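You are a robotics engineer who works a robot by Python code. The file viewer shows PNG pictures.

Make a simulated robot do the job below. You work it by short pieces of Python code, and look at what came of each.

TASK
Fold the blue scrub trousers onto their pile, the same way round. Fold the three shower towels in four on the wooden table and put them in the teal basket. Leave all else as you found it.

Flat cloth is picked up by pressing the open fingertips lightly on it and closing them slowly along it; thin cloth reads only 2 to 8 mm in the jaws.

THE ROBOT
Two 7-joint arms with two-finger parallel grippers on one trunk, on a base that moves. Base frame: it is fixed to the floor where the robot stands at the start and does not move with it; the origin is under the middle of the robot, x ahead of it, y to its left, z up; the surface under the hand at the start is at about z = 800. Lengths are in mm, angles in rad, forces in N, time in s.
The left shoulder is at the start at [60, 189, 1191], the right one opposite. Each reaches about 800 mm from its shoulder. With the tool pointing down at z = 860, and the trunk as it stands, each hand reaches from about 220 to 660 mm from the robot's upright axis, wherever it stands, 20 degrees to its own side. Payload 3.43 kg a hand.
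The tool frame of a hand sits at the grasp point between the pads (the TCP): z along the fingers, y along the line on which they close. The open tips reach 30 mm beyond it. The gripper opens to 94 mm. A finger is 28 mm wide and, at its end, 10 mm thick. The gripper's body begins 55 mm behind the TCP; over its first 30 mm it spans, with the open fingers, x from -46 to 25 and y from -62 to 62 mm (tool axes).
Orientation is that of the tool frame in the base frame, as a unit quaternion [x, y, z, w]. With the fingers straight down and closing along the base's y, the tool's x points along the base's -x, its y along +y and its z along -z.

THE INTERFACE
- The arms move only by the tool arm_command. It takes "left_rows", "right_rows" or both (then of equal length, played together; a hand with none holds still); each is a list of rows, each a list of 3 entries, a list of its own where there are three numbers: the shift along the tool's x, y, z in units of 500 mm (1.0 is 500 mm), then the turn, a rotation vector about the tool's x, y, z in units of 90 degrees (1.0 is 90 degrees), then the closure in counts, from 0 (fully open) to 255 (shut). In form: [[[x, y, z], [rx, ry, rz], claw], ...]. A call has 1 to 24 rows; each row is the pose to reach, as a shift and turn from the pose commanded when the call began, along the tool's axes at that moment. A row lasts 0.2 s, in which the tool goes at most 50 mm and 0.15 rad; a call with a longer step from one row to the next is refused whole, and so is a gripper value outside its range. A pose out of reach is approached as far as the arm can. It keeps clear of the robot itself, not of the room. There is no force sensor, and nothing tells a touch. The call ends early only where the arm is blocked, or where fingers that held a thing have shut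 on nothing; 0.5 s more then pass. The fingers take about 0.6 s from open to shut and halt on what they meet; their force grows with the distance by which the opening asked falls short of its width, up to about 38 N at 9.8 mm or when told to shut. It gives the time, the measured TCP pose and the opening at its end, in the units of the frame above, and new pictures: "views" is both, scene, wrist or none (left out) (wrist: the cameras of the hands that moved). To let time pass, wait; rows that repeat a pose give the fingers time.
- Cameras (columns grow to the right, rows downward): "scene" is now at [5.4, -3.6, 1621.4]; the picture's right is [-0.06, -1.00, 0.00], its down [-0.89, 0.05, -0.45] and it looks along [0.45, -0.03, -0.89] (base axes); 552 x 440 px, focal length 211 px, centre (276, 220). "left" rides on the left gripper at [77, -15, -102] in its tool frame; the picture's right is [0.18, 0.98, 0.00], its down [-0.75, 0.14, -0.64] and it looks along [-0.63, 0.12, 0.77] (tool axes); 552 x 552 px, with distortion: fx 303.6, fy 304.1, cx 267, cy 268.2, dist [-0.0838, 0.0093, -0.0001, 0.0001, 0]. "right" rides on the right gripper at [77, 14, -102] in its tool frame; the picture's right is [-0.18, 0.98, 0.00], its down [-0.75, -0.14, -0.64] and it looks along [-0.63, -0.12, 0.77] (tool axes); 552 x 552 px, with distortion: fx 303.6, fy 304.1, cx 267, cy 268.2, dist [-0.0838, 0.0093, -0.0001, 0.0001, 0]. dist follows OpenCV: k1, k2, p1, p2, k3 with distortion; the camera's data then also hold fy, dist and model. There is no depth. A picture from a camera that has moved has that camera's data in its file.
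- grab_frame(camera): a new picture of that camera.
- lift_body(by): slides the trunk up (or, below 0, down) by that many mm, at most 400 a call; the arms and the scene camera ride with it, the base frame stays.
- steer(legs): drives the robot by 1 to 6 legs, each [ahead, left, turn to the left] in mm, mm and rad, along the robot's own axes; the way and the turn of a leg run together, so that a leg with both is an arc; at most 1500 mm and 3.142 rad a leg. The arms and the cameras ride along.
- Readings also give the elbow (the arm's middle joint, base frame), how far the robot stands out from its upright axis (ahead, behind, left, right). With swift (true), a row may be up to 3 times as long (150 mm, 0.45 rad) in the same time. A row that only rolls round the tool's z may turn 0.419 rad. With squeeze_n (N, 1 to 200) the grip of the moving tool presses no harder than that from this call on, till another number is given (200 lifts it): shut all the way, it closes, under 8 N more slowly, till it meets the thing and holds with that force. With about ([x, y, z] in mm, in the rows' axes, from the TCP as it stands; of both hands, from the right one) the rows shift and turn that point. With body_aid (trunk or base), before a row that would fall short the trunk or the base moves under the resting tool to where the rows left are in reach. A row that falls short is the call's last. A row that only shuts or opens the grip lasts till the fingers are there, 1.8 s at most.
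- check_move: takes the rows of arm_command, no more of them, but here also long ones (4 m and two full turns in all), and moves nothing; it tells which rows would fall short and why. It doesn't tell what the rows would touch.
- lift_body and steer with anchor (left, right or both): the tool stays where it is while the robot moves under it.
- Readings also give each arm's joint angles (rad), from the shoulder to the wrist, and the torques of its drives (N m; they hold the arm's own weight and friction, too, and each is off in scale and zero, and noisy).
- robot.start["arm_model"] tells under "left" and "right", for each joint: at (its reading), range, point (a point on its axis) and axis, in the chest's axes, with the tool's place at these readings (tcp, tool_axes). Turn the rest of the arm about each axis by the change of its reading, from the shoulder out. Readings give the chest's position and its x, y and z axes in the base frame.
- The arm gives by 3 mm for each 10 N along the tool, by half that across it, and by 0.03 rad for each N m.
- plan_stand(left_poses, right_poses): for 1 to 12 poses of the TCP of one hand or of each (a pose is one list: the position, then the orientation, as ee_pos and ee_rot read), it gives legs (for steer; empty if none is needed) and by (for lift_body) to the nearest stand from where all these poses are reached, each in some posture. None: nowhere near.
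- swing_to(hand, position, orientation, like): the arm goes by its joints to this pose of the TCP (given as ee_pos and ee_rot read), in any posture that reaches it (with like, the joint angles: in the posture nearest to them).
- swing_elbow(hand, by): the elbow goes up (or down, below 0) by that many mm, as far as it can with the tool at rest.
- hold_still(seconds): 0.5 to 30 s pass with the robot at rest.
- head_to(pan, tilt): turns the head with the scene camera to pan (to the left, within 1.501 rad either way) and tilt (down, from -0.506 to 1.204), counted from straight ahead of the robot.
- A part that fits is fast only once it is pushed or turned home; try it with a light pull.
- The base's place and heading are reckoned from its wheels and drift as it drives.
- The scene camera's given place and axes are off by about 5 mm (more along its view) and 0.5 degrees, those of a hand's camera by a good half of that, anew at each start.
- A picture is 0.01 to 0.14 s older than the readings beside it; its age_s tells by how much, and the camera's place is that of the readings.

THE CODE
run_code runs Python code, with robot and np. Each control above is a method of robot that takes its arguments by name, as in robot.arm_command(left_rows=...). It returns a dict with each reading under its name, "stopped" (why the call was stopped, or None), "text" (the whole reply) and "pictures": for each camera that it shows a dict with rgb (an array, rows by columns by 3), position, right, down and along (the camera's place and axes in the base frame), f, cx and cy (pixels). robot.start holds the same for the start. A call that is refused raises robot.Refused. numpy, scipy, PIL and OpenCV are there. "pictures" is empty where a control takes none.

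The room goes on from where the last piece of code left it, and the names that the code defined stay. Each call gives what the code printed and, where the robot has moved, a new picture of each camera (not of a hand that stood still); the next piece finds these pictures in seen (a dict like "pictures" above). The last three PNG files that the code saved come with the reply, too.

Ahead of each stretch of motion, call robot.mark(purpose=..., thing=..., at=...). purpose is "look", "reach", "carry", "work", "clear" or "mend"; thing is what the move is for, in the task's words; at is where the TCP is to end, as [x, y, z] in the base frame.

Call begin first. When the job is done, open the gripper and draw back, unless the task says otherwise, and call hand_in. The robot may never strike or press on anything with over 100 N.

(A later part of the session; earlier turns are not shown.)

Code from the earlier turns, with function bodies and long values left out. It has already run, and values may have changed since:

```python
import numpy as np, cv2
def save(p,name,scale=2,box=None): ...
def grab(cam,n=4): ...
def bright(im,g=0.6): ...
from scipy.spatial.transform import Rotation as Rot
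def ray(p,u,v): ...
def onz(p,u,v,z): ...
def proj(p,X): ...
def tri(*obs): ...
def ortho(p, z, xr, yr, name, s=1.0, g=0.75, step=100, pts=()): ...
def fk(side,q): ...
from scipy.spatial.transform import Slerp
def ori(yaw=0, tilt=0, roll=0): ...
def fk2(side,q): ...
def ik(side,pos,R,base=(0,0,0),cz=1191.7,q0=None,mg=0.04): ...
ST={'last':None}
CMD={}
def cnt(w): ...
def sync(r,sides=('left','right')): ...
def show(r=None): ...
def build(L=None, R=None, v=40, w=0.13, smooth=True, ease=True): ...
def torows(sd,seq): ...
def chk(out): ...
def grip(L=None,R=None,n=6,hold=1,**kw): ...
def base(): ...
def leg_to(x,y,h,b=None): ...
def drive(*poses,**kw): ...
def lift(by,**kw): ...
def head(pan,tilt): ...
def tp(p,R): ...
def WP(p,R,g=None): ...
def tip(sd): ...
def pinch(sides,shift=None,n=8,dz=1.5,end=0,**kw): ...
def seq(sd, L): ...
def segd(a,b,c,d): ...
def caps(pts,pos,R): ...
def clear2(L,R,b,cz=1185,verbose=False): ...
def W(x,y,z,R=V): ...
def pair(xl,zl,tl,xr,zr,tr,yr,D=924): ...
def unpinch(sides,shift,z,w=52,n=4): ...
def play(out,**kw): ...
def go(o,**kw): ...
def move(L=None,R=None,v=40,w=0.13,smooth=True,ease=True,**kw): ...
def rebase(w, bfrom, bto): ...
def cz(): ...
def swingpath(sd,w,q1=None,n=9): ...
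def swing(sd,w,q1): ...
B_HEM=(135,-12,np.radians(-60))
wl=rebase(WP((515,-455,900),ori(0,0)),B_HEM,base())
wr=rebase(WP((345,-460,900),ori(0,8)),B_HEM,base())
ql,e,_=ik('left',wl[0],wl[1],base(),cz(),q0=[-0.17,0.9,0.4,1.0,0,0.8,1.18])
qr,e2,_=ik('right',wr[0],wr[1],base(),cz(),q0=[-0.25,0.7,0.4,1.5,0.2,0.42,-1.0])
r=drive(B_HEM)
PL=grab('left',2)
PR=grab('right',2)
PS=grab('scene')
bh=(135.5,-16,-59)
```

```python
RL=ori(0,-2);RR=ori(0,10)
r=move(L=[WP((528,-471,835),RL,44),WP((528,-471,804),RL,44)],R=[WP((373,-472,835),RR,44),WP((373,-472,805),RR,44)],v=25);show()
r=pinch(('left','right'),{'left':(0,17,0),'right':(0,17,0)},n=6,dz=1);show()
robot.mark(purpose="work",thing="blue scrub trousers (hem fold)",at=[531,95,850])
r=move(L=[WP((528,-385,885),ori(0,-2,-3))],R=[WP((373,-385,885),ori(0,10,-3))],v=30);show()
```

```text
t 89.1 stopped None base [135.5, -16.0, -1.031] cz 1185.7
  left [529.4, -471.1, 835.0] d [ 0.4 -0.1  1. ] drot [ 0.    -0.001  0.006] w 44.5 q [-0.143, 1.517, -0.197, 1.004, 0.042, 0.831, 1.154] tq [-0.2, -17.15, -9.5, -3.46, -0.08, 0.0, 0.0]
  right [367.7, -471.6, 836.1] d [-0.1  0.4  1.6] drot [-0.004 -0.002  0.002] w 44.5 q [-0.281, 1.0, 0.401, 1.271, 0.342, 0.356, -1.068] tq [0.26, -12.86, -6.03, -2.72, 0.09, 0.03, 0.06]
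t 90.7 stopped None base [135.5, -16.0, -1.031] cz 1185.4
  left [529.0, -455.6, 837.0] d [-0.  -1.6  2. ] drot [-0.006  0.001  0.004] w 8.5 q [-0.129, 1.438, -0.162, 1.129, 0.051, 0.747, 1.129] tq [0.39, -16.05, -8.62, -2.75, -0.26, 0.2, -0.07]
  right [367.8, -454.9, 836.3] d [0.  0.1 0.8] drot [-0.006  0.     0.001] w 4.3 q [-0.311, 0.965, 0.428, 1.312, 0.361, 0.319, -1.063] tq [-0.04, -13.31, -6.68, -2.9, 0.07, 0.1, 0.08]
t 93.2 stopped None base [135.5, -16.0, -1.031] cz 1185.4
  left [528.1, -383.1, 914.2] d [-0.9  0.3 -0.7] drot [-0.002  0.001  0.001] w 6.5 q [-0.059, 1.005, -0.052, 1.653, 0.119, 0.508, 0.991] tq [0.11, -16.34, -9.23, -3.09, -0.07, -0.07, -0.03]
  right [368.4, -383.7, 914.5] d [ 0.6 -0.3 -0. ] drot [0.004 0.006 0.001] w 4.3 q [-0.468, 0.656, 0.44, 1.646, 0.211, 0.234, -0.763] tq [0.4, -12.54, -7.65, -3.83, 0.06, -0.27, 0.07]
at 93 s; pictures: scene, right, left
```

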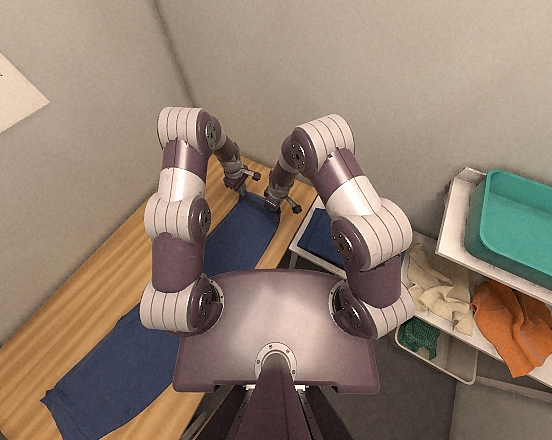

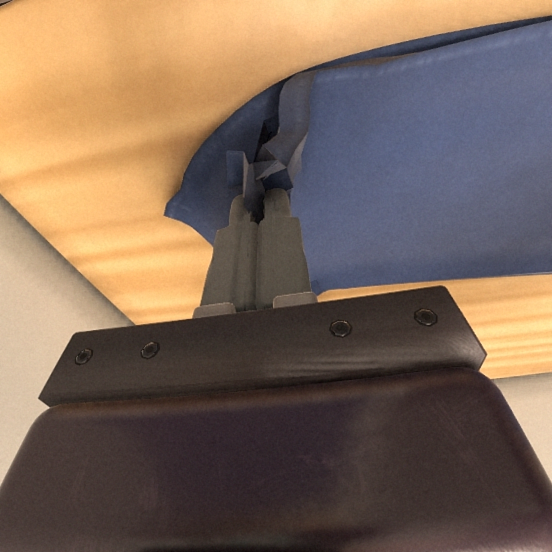

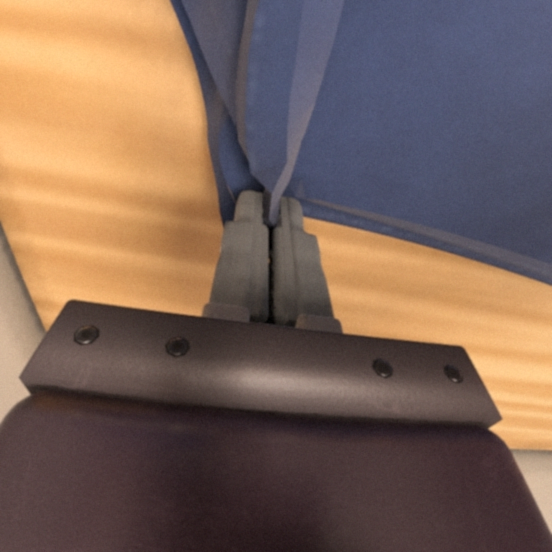

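```python
PL=grab('left',3);PR=grab('right',3);PS=grab('scene')
save(bright(PR['rgb'],0.55),'a.png',3.5,(120,20,420,320))
save(bright(PL['rgb'],0.55),'b.png',3.5,(130,0,430,280))
save(bright(PS['rgb'],0.55),'c.png',10,(200,150,310,260))
```

```text
at 93 s; pictures: a.png, b.png, c.png
```

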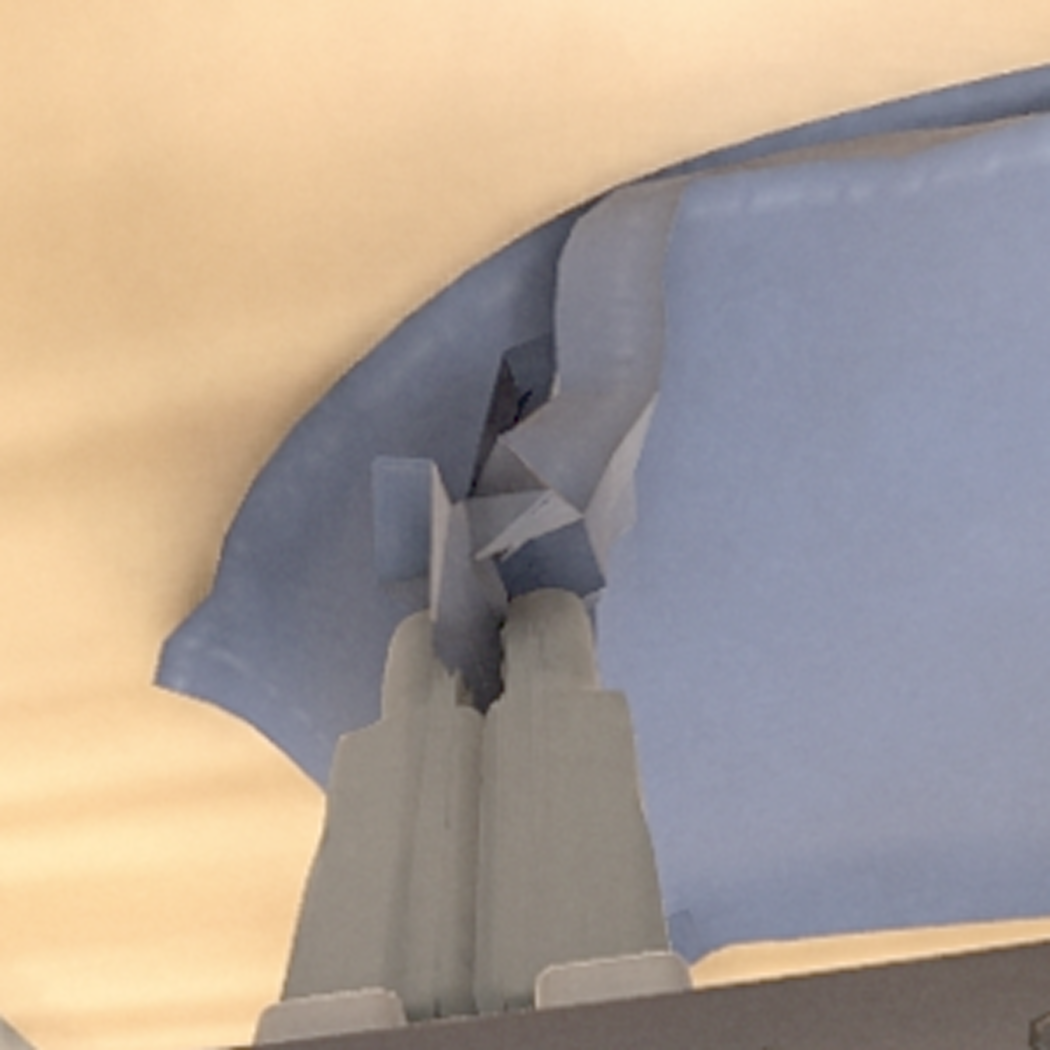

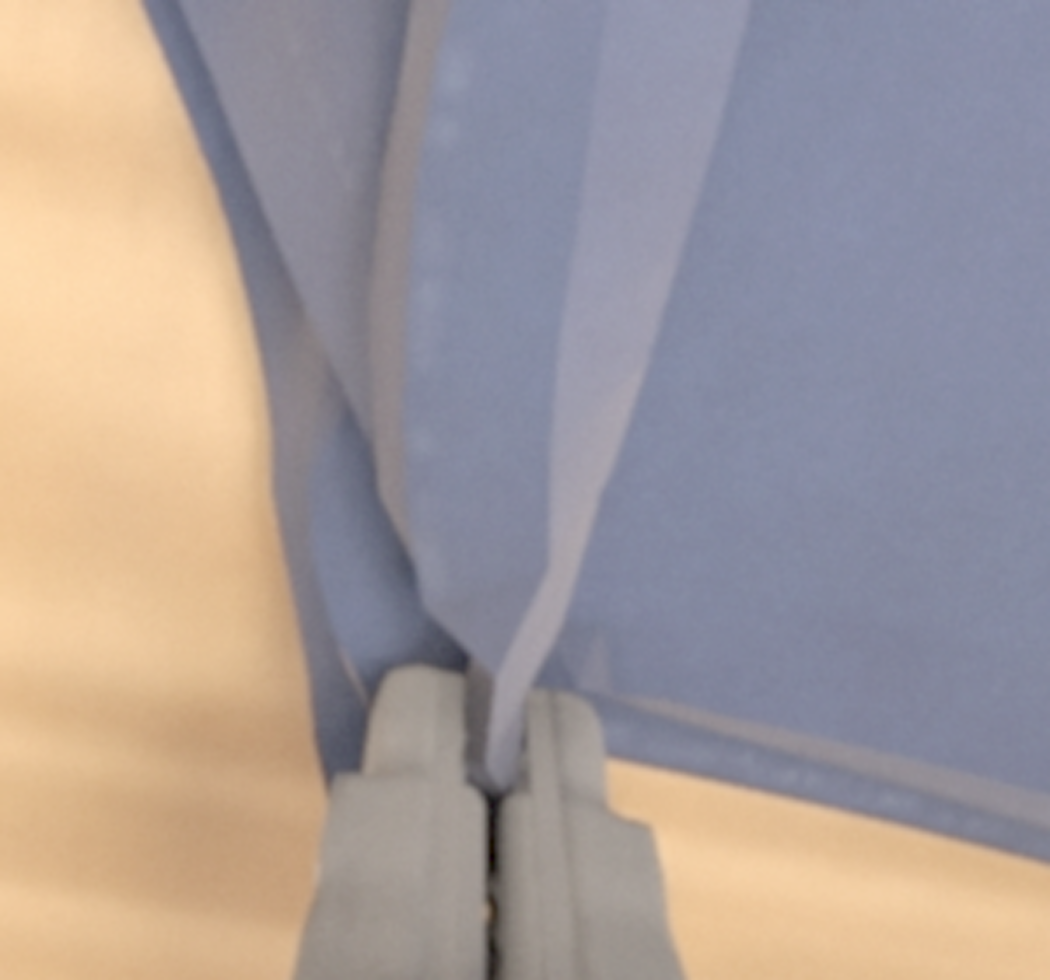

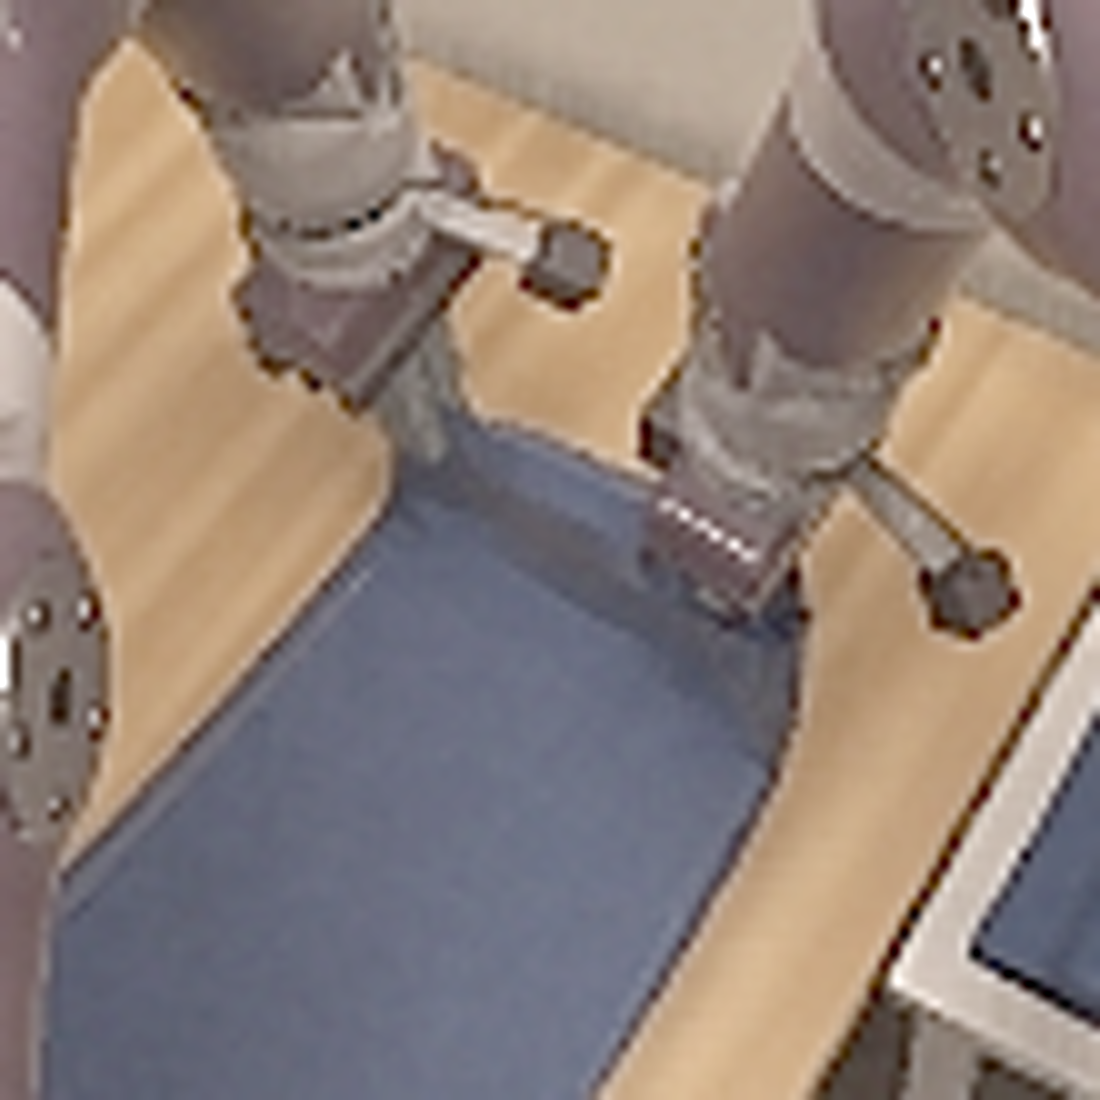

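```python
robot.mark(purpose="mend",thing="blue scrub trousers (hems)",at=[398,-465,835])
r=move(L=[WP((528,-430,845),ori(0,-2,-1)),WP((528,-460,812),RL)],R=[WP((373,-430,845),ori(0,10,-1)),WP((373,-460,812),RR)],v=28)
o=unpinch(('left','right'),{'left':(0,-22,0),'right':(0,-22,0)},{'left':806,'right':807},w=54);r=go(o)
RR=ori(0,17)
r=move(L=[WP((530,-470,850),RL,54)],R=[WP((385,-472,855),RR,54)],v=25);show()
PL=grab('left',2);PR=grab('right',2)
ortho(PL,806,(400,600),(-600,-330),'b.png',3,step=50)
ortho(PR,806,(280,560),(-600,-330),'c.png',3,step=50)
```

```text
t 98.3 stopped None base [135.5, -16.0, -1.031] cz 1185.3
  left [530.1, -469.2, 880.0] d [-0.9  0.8  0. ] drot [-0.004 -0.003  0.002] w 53.5 q [-0.14, 1.365, -0.161, 1.105, 0.04, 0.84, 1.15] tq [-0.41, -19.18, -10.47, -4.13, -0.09, 0.05, 0.01]
  right [376.6, -471.7, 884.0] d [0.4 0.3 0.3] drot [-0.002 -0.002 -0.002] w 53.8 q [-0.257, 0.806, 0.513, 1.318, 0.639, 0.349, -1.361] tq [0.66, -14.21, -8.08, -4.48, 0.08, -0.1, 0.1]
at 98 s; pictures: scene, right, left, b.png, c.png
```

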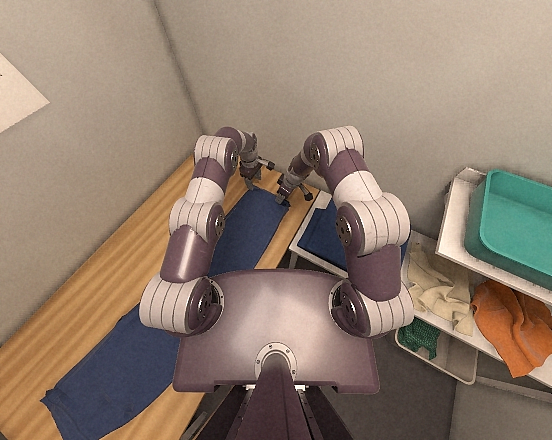

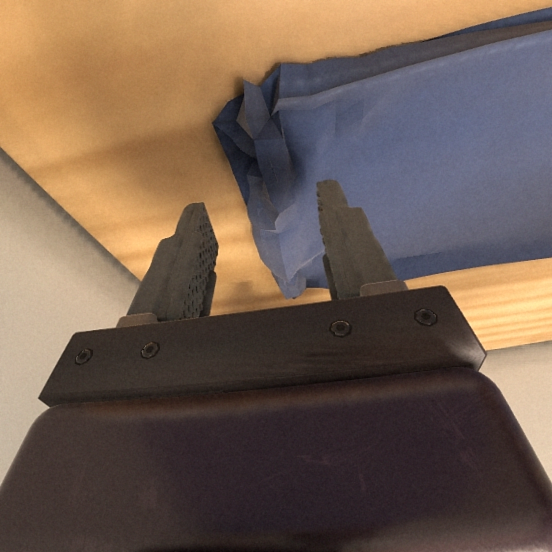

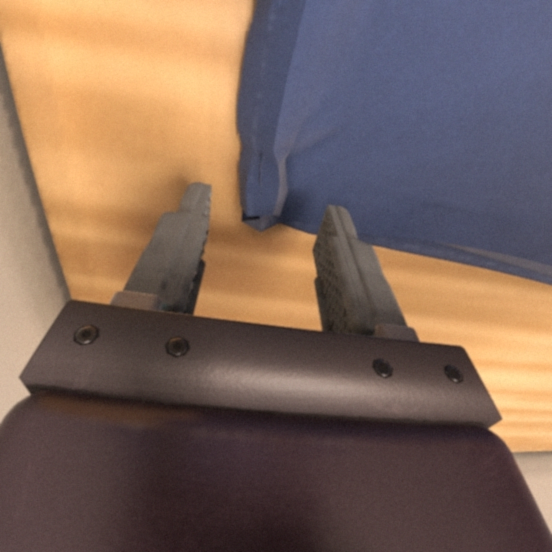

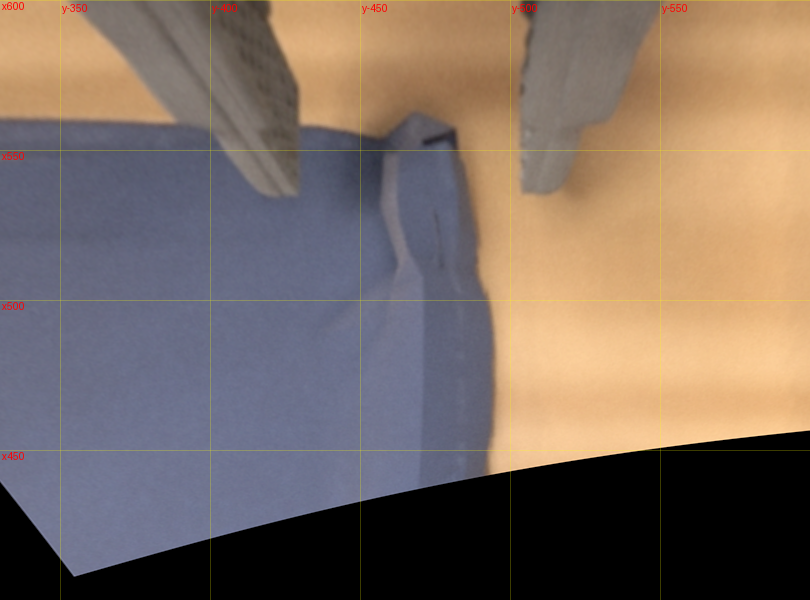

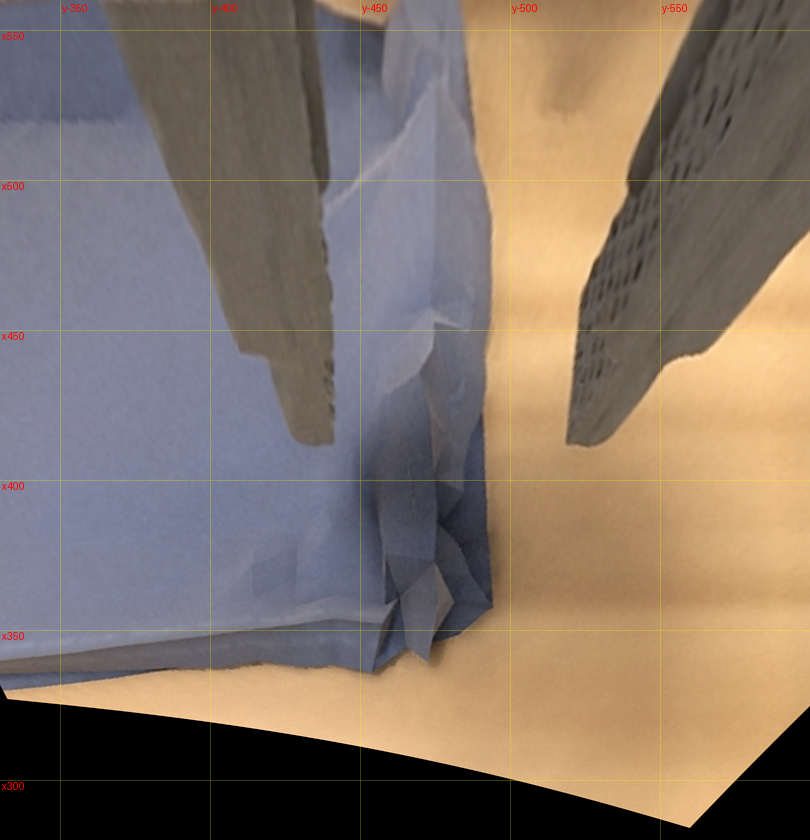

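```python
r=move(L=[WP((531,-459,825),RL,54),WP((531,-459,802),RL,54)],R=[WP((392,-452,828),RR,60),WP((392,-452,803),RR,60)],v=22);show()
r=pinch(('left','right'),{'left':(0,10,0),'right':(0,8,0)},n=7,dz=1);show()
r=move(L=[WP((531,-385,880),ori(0,-2,-3))],R=[WP((391,-382,880),ori(0,17,-3))],v=30);show()
PL=grab('left',3);PR=grab('right',3)
save(bright(PR['rgb'],0.55),'a.png',3,(120,20,420,320))
save(bright(PL['rgb'],0.55),'b.png',3,(130,0,430,280))
```

```text
t 99.3 stopped None base [135.5, -16.0, -1.031] cz 1185.6
  left [531.1, -458.8, 834.3] d [-0.9  0.2  2.3] drot [-0.004 -0.003  0.004] w 53.5 q [-0.131, 1.447, -0.129, 1.065, 0.044, 0.77, 1.136] tq [-0.09, -15.6, -8.53, -2.88, -0.31, -0.03, -0.03]
  right [383.8, -450.9, 836.0] d [0.6 1.1 4.3] drot [ 0.004 -0.002 -0.001] w 59.9 q [-0.3, 0.897, 0.599, 1.21, 0.77, 0.293, -1.456] tq [0.53, -8.81, -4.35, -1.89, -0.15, -0.33, -0.02]
t 101.1 stopped None base [135.5, -16.0, -1.031] cz 1185.3
  left [530.8, -449.7, 836.6] d [-1.2 -0.7  3.6] drot [-0.004 -0.007  0.002] w 6.5 q [-0.126, 1.4, -0.106, 1.131, 0.04, 0.726, 1.131] tq [0.74, -14.44, -6.62, -1.31, -0.22, 0.07, -0.08]
  right [384.3, -445.1, 836.6] d [ 1.1 -1.1  3.9] drot [ 0.001 -0.002 -0.004] w 7.7 q [-0.314, 0.876, 0.62, 1.218, 0.787, 0.278, -1.463] tq [-0.19, -9.61, -4.47, -1.7, -0.07, 0.04, 0.13]
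t 102.3 stopped None base [135.5, -16.0, -1.031] cz 1185.3
  left [530.7, -382.6, 909.6] d [-1.3  0.8 -0.3] drot [-0.002 -0.003 -0.001] w 6.5 q [-0.056, 0.988, 0.007, 1.614, 0.11, 0.501, 0.995] tq [0.58, -16.41, -9.67, -3.63, -0.3, -0.16, 0.02]
  right [383.2, -379.0, 908.5] d [ 1.   1.4 -0.1] drot [-0. -0. -0.] w 7.6 q [-0.464, 0.555, 0.668, 1.529, 0.808, 0.157, -1.347] tq [1.19, -11.66, -7.8, -3.61, -0.06, -0.11, 0.06]
at 102 s; pictures: scene, right, left, a.png, b.png
```

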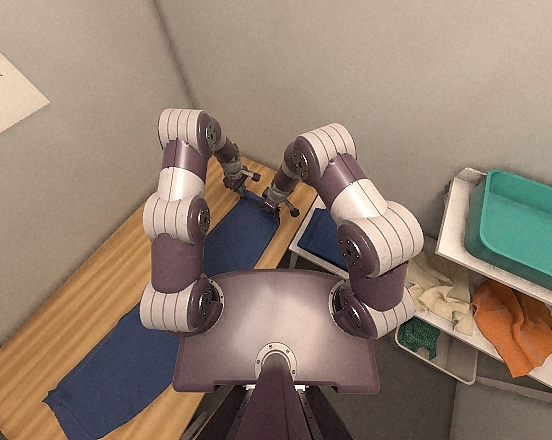

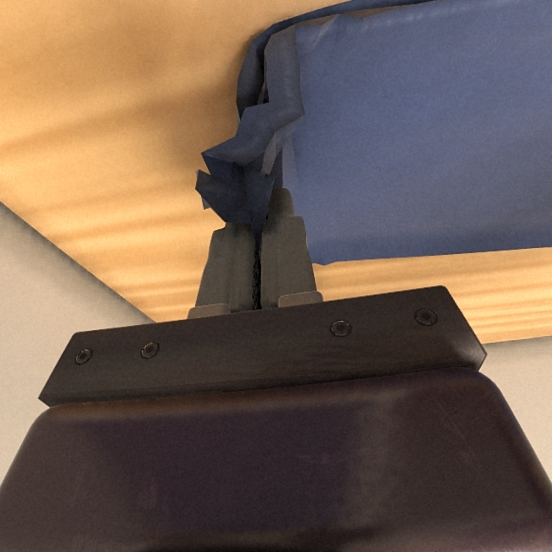

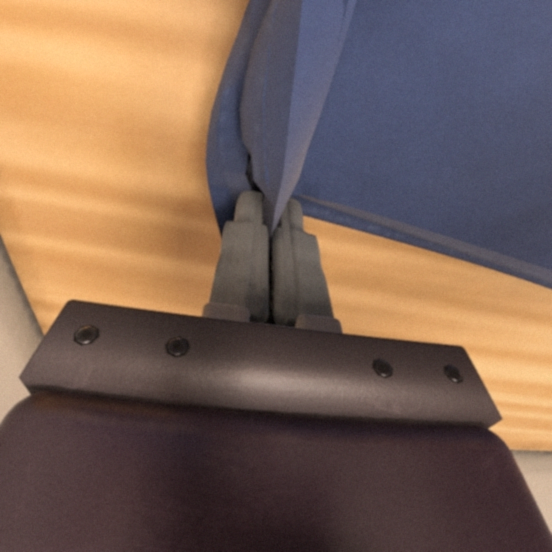

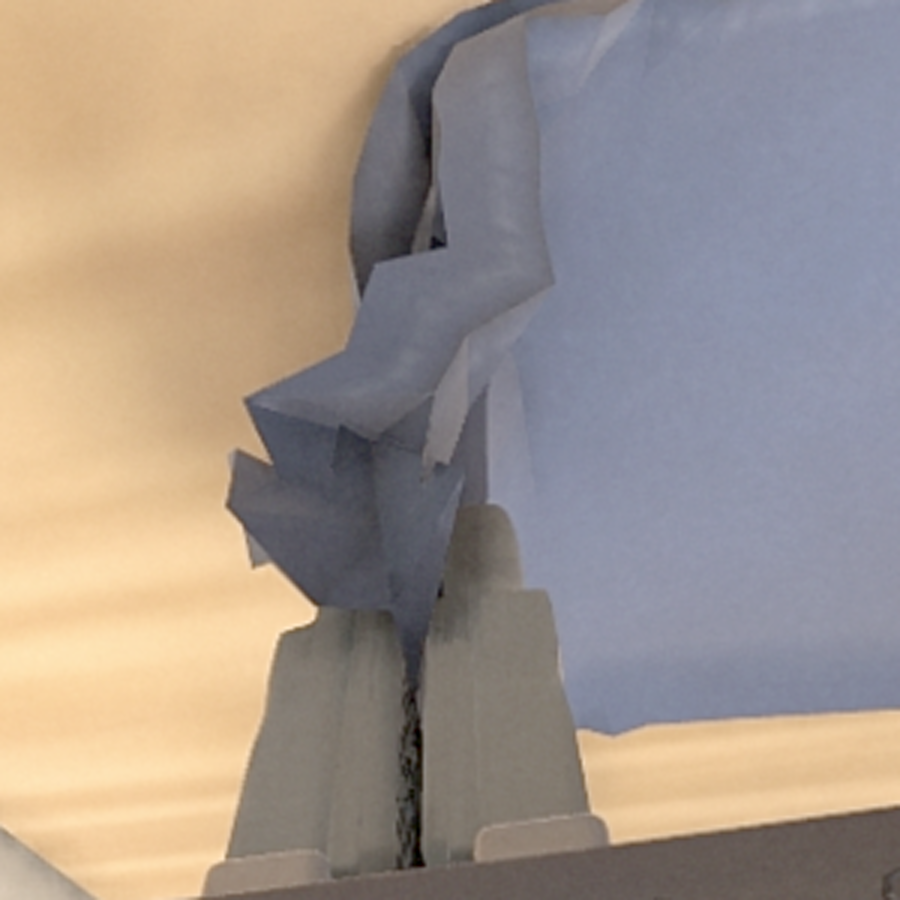

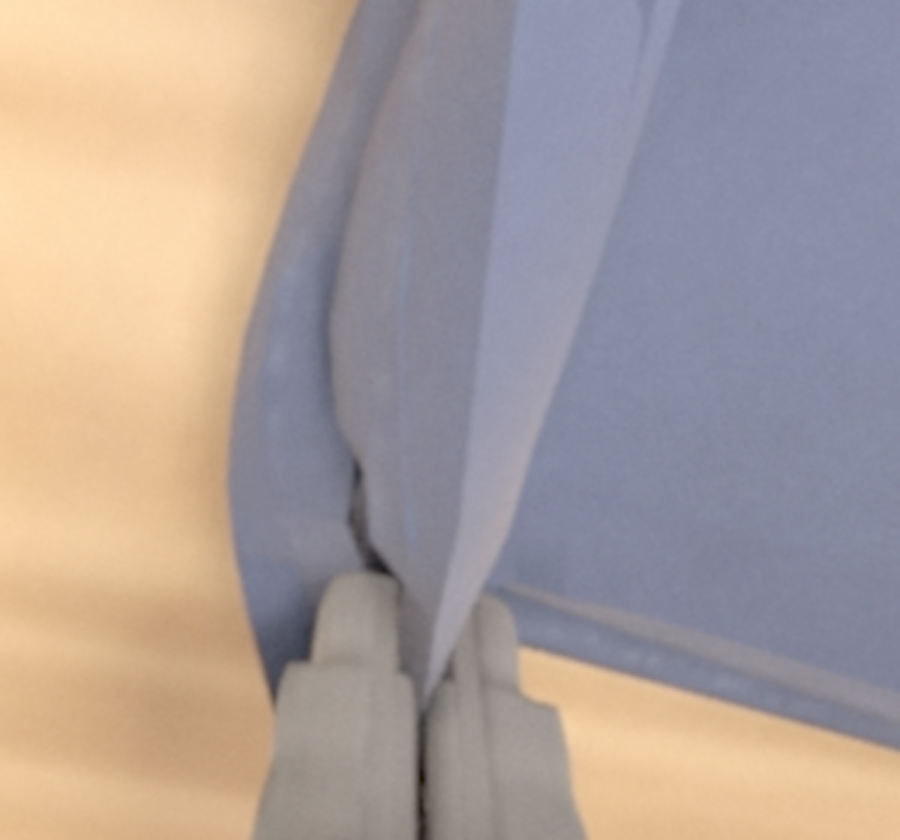

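```python
robot.mark(purpose="work",thing="blue scrub trousers (hem fold)",at=[531,65,850])
r=move(L=[WP((531,-270,985),ori(0,-4,-6)),WP((531,-170,1035),ori(0,-6,-16))],R=[WP((390,-267,985),ori(0,12,-6)),WP((390,-167,1035),ori(0,9,-16))],v=35);show()
r=drive((80,165,np.radians(-35)),anchor='both');show();print(r['text'][-60:])
PS=grab('scene');save(bright(PS['rgb'],0.55),'a.png',4,(60,100,400,380))
```

```text
t 104.6 stopped None base [135.5, -16.0, -1.031] cz 1185.2
  left [532.6, -160.5, 1063.3] d [-1.4  1.2 -0.4] drot [-0.002 -0.004 -0.002] w 6.5 q [0.497, 0.152, 0.154, 2.354, 0.635, 0.508, -0.014] tq [0.25, -7.89, -7.32, -3.69, 0.0, -0.13, 0.02]
  right [386.5, -157.3, 1063.6] d [1.  1.4 0.1] drot [-0.001 -0.004  0.002] w 7.4 q [-1.21, 0.424, 0.047, 2.037, -0.559, 0.599, 0.658] tq [0.76, -9.76, -6.42, -4.14, -0.04, 0.13, 0.04]
t 109.5 stopped None base [80.0, 161.5, -0.622] cz 1185.3
  left [531.0, -165.1, 1063.2] d [0. 0. 0.] drot [0. 0. 0.] w 6.5 q [-0.278, 0.855, -0.082, 1.377, 0.335, 0.862, 0.705] tq [0.14, -17.38, -10.01, -4.76, 0.15, -0.33, -0.03]
  right [384.3, -162.1, 1063.2] d [0. 0. 0.] drot [0. 0. 0.] w 7.4 q [-0.382, 0.379, 0.077, 2.077, -0.555, 0.449, 0.269] tq [0.6, -10.02, -6.48, -4.51, -0.24, -0.13, 0.11]
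 0.0003], [0.0004, -0.0007, 1.0]]
head pan, tilt: [0.0, 1.1]
at 110 s; pictures: scene, right, left, a.png
```

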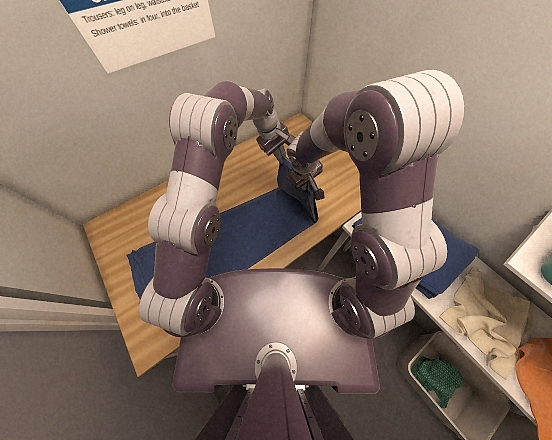

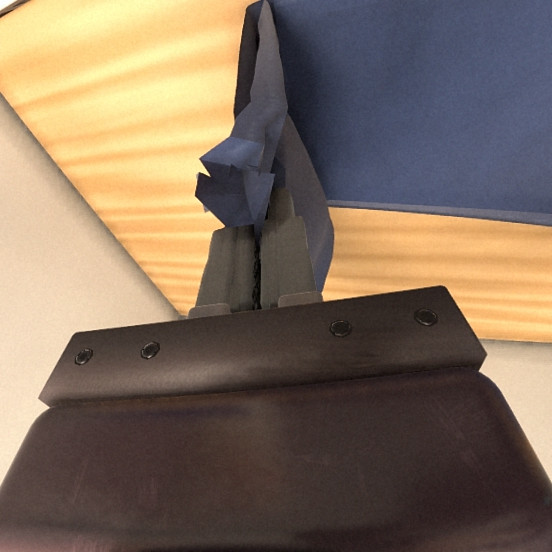

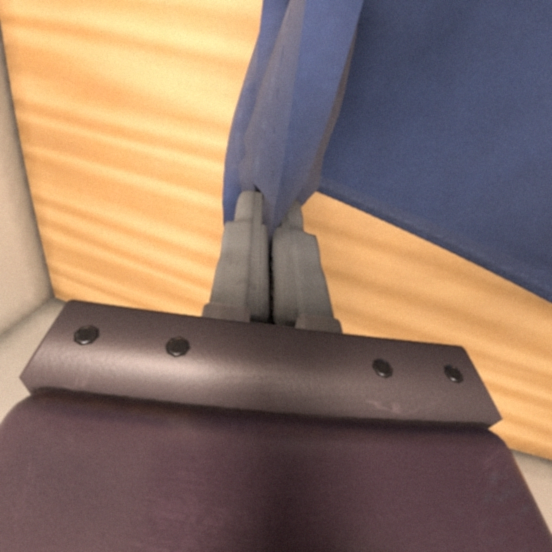

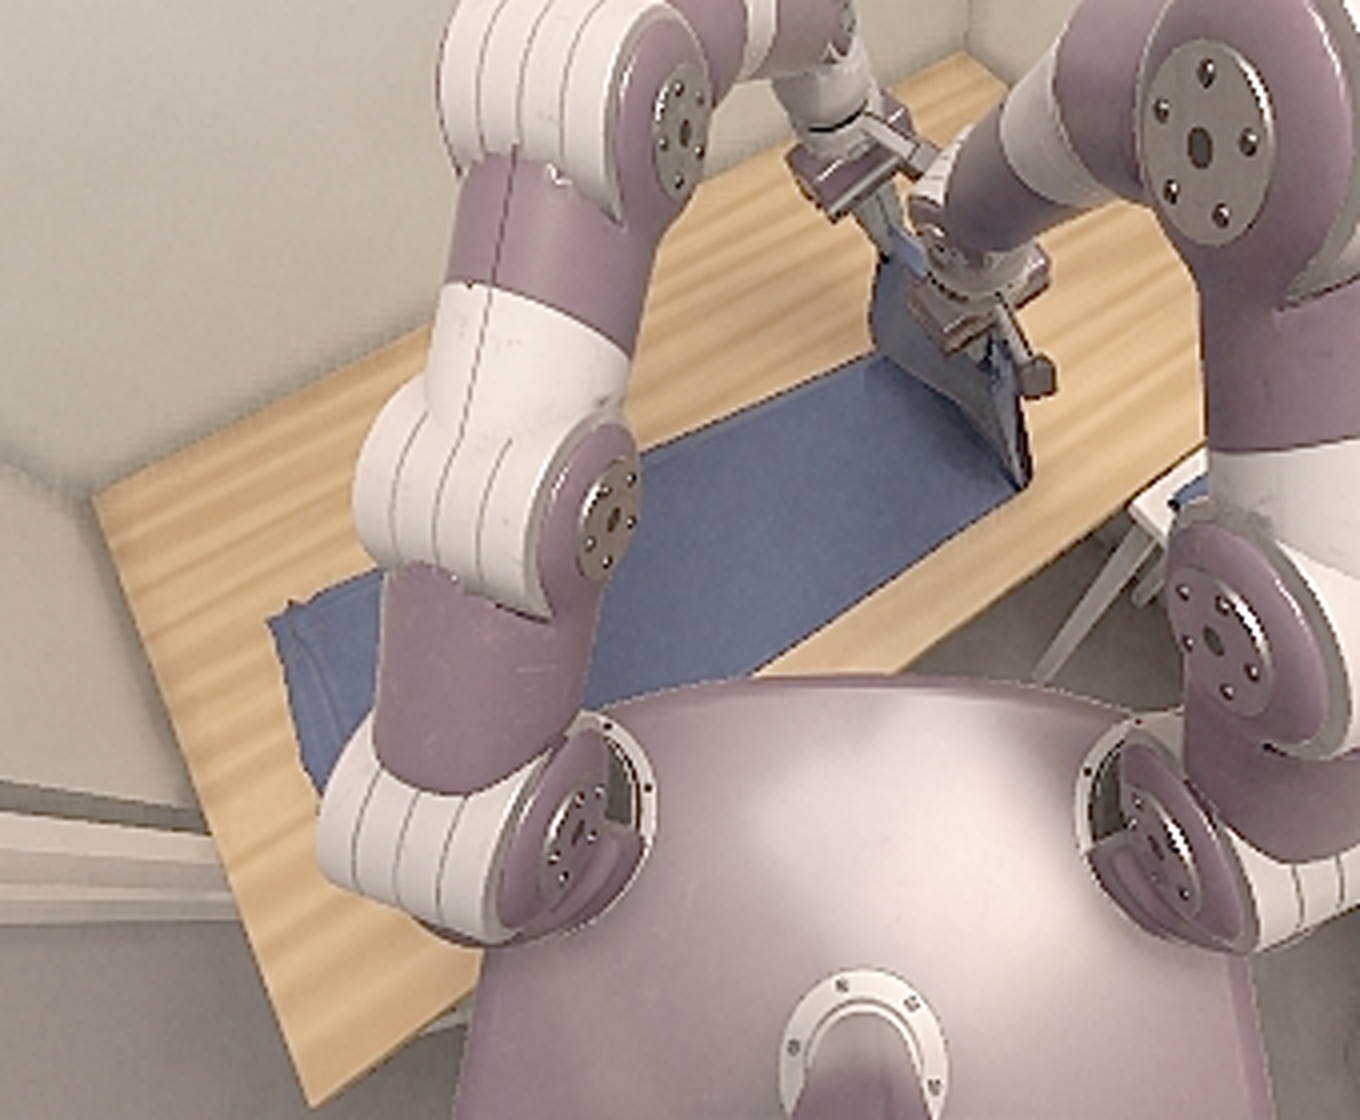

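```python
r=move(L=[WP((532,-70,945),ori(0,-4,-8)),WP((534,35,840),ori(0,-2,0))],R=[WP((390,-67,945),ori(0,10,-8)),WP((392,38,840),ori(0,12,0))],v=30);show()
PS=grab('scene');ortho(PS,810,(200,800),(-500,700),'a.png',1.0,g=0.5)
```

```text
t 112.4 stopped None base [80.0, 161.4, -0.622] cz 1185.3
  left [535.0, 35.4, 869.0] d [-0.   0.4 -1. ] drot [-0.002  0.003  0.   ] w 6.3 q [-0.063, 0.89, 0.227, 1.738, 0.082, 0.318, 0.602] tq [0.17, -15.04, -9.42, -3.2, -0.25, -0.34, -0.05]
  right [386.5, 38.4, 869.7] d [0.7 0.4 0.4] drot [ 0.    -0.001 -0.004] w 7.4 q [-0.813, 0.457, 0.916, 1.531, -0.915, 0.052, 1.11] tq [0.42, -10.48, -6.15, -1.63, -0.01, -0.27, 0.06]
at 115 s; pictures: scene, right, left, a.png
```

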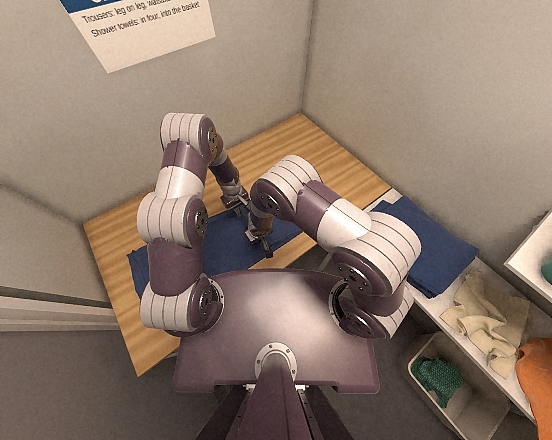

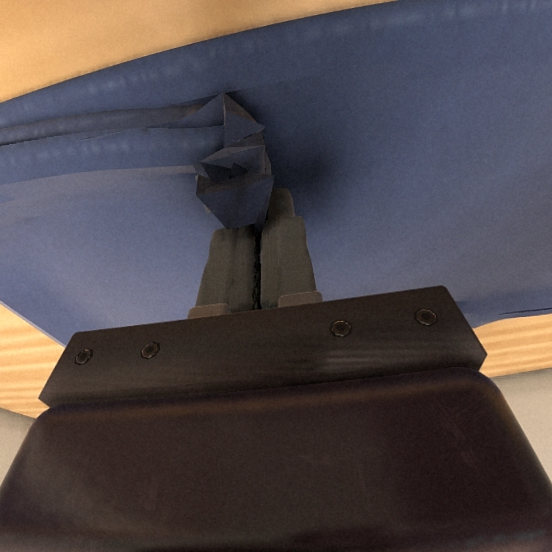

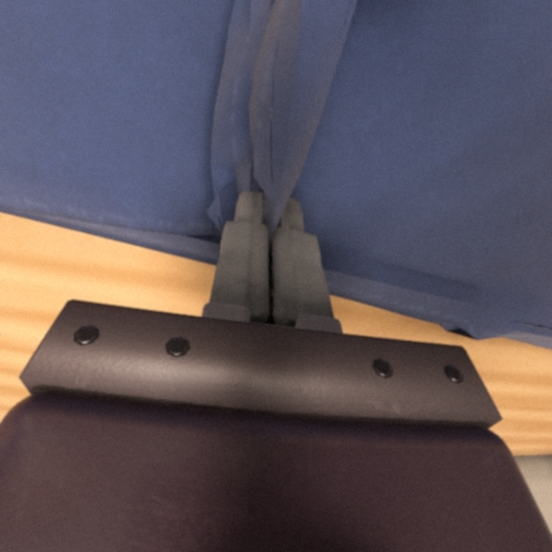

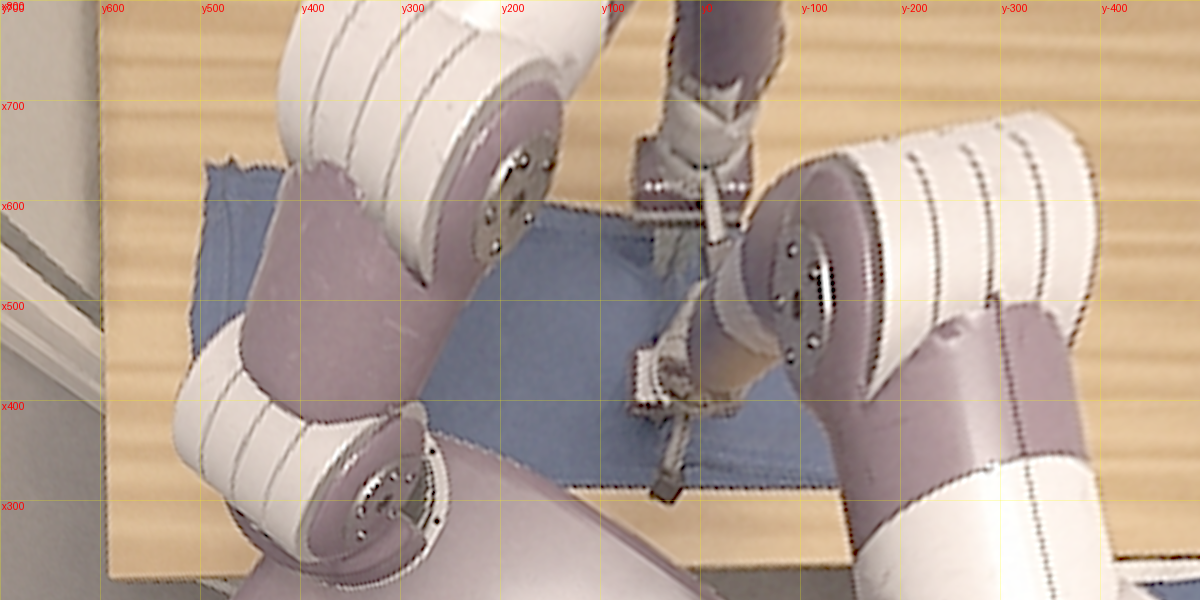

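```python
RL=ori(0,-2);RR=ori(0,12)
def both(y,z,g,ro=0): return WP((535,y,z),ori(0,-2,ro),g),WP((392,y+2,z),ori(0,12,ro),g)
ps=[both(50,828,0),both(62,820,0),both(72,820,24),both(85,821,40),both(105,822,40),both(128,824,40),both(140,850,44),both(135,890,48)]
o={'left':[p[0] for p in ps],'right':[p[1] for p in ps]}
robot.mark(purpose="clear",thing="blue scrub trousers (hem fold)",at=[535,135,920])
r=go(o);show()
PS=grab('scene');ortho(PS,810,(200,800),(-500,700),'a.png',1.0,g=0.5)
```

```text
right hand would fall short: row 8 (row 8: the arm would meet the robot's body; short by 30.0 mm and 0.0 rad; the last pose is in reach with the trunk moved by 50.0 mm; with body_aid the robot looks for a place from which the rows are in reach)
Traceback (most recent call last):
  File "code39", line 7, in <module>
    r=go(o);show()
  File "code30", line 16, in go
    if 'every row' not in t: print(t);raise RuntimeError('not in reach')
                                      ^^^^^^^^^^^^^^^^^^^^^^^^^^^^^^^^^^
RuntimeError: not in reach
at 116 s; pictures: scene
```

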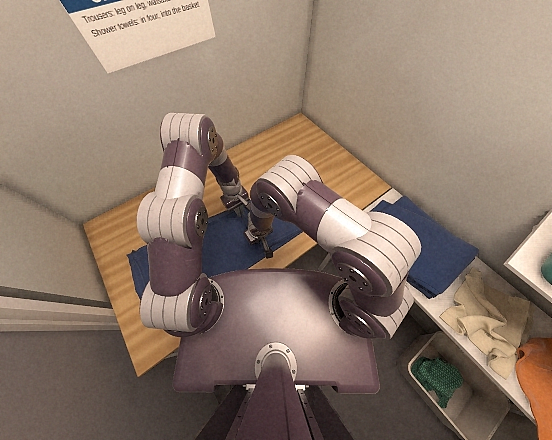

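```python
def pp(xr,y,z,ro=0,dy=0,tl=-2,tr=14,yaw=0): return WP((xr+137,y+dy,z),ori(yaw,tl,ro)),WP((xr,y,z),ori(yaw,tr,ro))
for b in[(120,330,-10),(150,340,-15),(150,300,-10),(170,340,-20),(140,280,0)]:
    print(b,[clear2(*pp(*a),b) for a in[(478,485,806,0,-15),(470,320,950,0,-10),(462,150,1080,-12,-5)]])
for b in[(130,30,-10),(150,100,-15),(150,150,-20),(170,130,-20)]:
    print(b,[clear2(*pp(*a),b) for a in[(462,150,1080,0,-5),(455,0,960,-8,0),(448,-150,830,0,0),(448,-210,830,0,0)]])
```

```text
(120, 330, -10) [([0.0, 0.0], -26, 70), ([0.0, 0.0], 26, 81), ([19.1, 0.0], 34, 136)]
(150, 340, -15) [([0.0, 0.0], -33, 31), ([0.0, 0.0], 35, 51), ([2.0, 0.0], 34, 123)]
(150, 300, -10) [([0.0, 0.0], -33, 40), ([0.0, 0.0], 25, 47), ([0.7, 0.0], 34, 112)]
(170, 340, -20) [([0.0, 0.0], -47, -4), ([0.0, 0.0], 35, 29), ([0.0, 0.0], 34, 116)]
(140, 280, 0) [([0.0, 0.0], -36, 80), ([0.0, 0.0], 15, 63), ([16.0, 0.0], 34, 107)]
(130, 30, -10) [([0.0, 0.0], -13, 101), ([0.0, 0.0], 34, 57), ([0.0, 0.0], 13, 81), ([3.3, 0.0], 34, 91)]
(150, 100, -15) [([0.0, 0.0], 18, 94), ([0.0, 0.0], 34, 53), ([0.0, 0.0], 34, 91), ([22.5, 0.0], 34, 111)]
(150, 150, -20) [([0.0, 0.0], 35, 97), ([0.0, 0.0], 34, 72), ([4.3, 0.0], 34, 123), ([42.3, 0.0], 34, 154)]
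(170, 130, -20) [([0.0, 0.0], 30, 88), ([0.0, 0.0], 34, 46), ([0.0, 0.0], 34, 98), ([20.8, 0.0], 34, 126)]
at 116 s; pictures: none, as the robot has not moved
```

```python
def vcheck(b,pairs,pre=None):
    b=(b[0],b[1],np.radians(b[2]));L=[rebase(p[0],b,base()) for p in pairs];R=[rebase(p[1],b,base()) for p in pairs]
    if pre: L=[p[0] for p in pre]+L;R=[p[1] for p in pre]+R
    return chk(build(L=L,R=R))
pre=[(WP((570,40,900),ori(0,-2)),WP((425,42,900),ori(0,12)))]
for b in[(120,330,-10),(100,340,-5),(130,320,-15),(90,320,0)]:
    print(b,vcheck(b,[pp(478,470,900,0,-15),pp(478,485,806,0,-15),pp(470,320,950,0,-10),pp(464,200,1050,-12,-5)],pre))
```

```text
(120, 330, -10) every row is in reach
(100, 340, -5) left hand would fall short: row 21, 22 (row 21: joint 6 at its end (1 is at the shoulder); short by 23.0 mm and 0.035 rad; the last pose is in reach with the trunk moved by 50.0 mm; with body_aid the robot looks for a place from which the rows are in reach)
(130, 320, -15) every row is in reach
(90, 320, 0) left hand would fall short: row 9, 20, 21, 22, 23 (row 9: the arm would meet the other arm; short by 8.0 mm and 0.017 rad; no clear posture reaches the last pose from here; it does with the base 100.0 mm ahead and 0.0 to the left; it does with the tool turned by [-0.209, 0.157, 0.017] rad about the base axes; with body_aid the robot looks for a place from which the rows are in reach)
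at 122 s; pictures: scene
```

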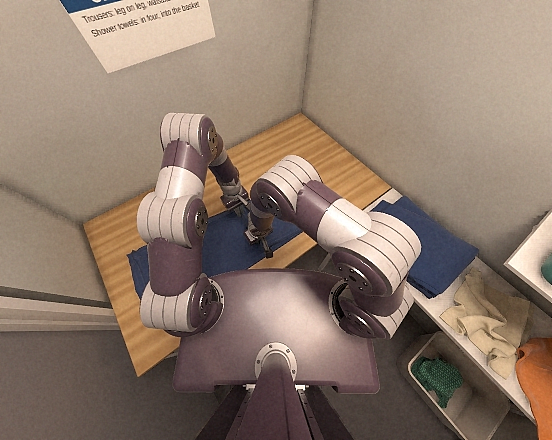

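```python
B_W=(125,322,np.radians(-13))
ps=[both(50,828,0),both(62,820,0),both(72,820,24),both(85,821,40),both(105,822,40),both(126,824,40),both(134,850,44)]
a,b_=pp(478,470,905,0,-15);wl=rebase(a+(),B_W,base());wr=rebase(b_,B_W,base())
wl=(wl[0],wl[1],50);wr=(wr[0],wr[1],50);print(wl[0],wr[0])
o={'left':[p[0] for p in ps],'right':[p[1] for p in ps]}
for t in(0.3,0.65,1.0,):
    for sd,w in(('left',wl),('right',wr)):
        e=o[sd][6];o[sd].append((e[0]+(w[0]-e[0])*t,Slerp([0,1],Rot.concatenate([e[1],w[1]]))(t),50))
print([np.linalg.norm(o[sd][-1][0]-o[sd][-2][0]) for sd in o],[(o[sd][-1][1]*o[sd][-2][1].inv()).magnitude() for sd in o])
robot.mark(purpose="clear",thing="blue scrub trousers (hem fold)",at=wl[0].tolist())
r=go(o);show()
robot.mark(purpose="reach",thing="blue scrub trousers (waistband)",at=[615,465,835])
r=drive(B_W);show();print(r['text'][-60:])
PS=grab('scene');ortho(PS,810,(200,800),(-500,700),'a.png',1.0,g=0.5)
PL=grab('left',2);PR=grab('right',2)
ortho(PL,806,(480,720),(280,620),'b.png',2.5,step=50)
ortho(PR,806,(360,620),(280,620),'c.png',2.5,step=50)
```

```text
[584.40706972  95.14557075 934.98172481] [456.07098616 164.91869292 934.10887179]
[np.float64(29.017014806859052), np.float64(32.79314598833301)] [0.138287519034258, 0.13881913977814855]
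STOPPED/SHORT stopped in row 10 (left hand): the arm was blocked (arm near the other arm); the commanded pose is now the measured one 3.8, 1185.3]
chest axes: [[0.8148, -0.5798, -0.0005], [0.5798, 0.8148, -0.0006], [0.0008, 0.0001, 1.0]]
head pan, tilt: [0.0, 1.1]
stopped in row 10 (left hand): the arm was blocked (arm near the other arm); the commanded pose is now the measured one
t 126.0 stopped stopped in row 10 (left hand): the arm was blocked (arm near the other arm); the commanded pose is now the measured one base [80.0, 161.4, -0.622] cz 1185.3
  left [570.4, 107.2, 919.6] d [-14.   12.1 -15.4] drot [-0.     0.004  0.114] w 50.6 q [0.136, 0.728, 0.232, 1.824, 0.023, 0.393, 0.18] tq [0.16, -14.18, -8.13, -2.15, -0.11, -0.03, 0.04]
  right [436.9, 157.5, 919.2] d [-19.2  -7.4 -14.9] drot [-0.     0.014  0.106] w 50.6 q [-1.105, 0.649, 0.553, 1.421, -0.449, 0.389, 1.178] tq [0.47, -13.18, -8.17, -4.11, -0.17, -0.31, 0.09]
Traceback (most recent call last):
  File "code42", line 12, in <module>
    r=go(o);show()
  File "code30", line 17, in go
    return play(o,**kw)
  File "code30", line 12, in play
    print('STOPPED/SHORT',r['stopped'],r['text'][-250:]);show(r);sync(r,tuple(out));raise RuntimeError('short')
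                                                                                    ^^^^^^^^^^^^^^^^^^^^^^^^^^^
RuntimeError: short
at 126 s; pictures: scene, right, left
```

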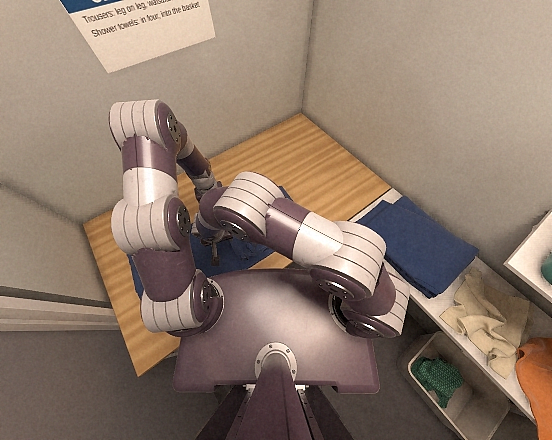

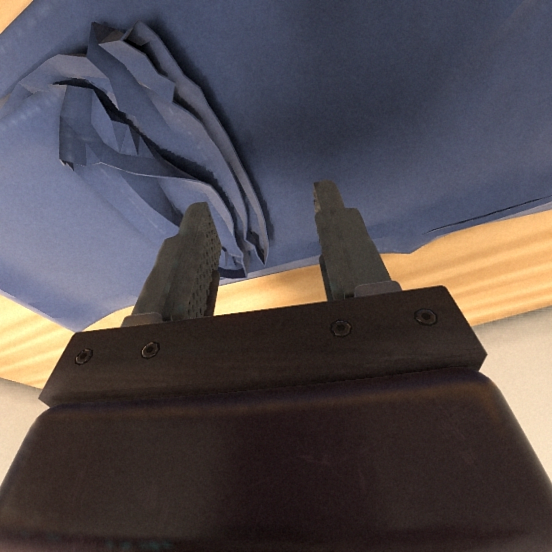

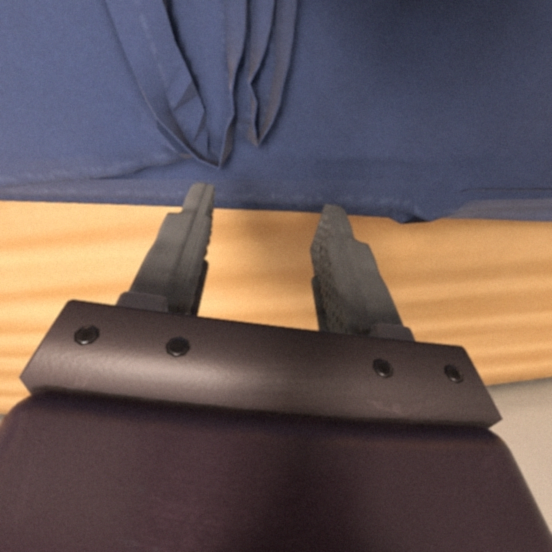

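```python
sync(ST['last'])
PL=grab('left',3);PR=grab('right',3)
ortho(PR,815,(280,640),(-250,300),'a.png',2.2,step=50,g=0.55)
save(bright(PR['rgb'][::-1,::-1],0.55),'b.png',3,(200,220,552,552))
ortho(PL,815,(420,680),(-100,300),'c.png',2.5,step=50,g=0.55)
```

```text
at 126 s; pictures: a.png, b.png, c.png
```

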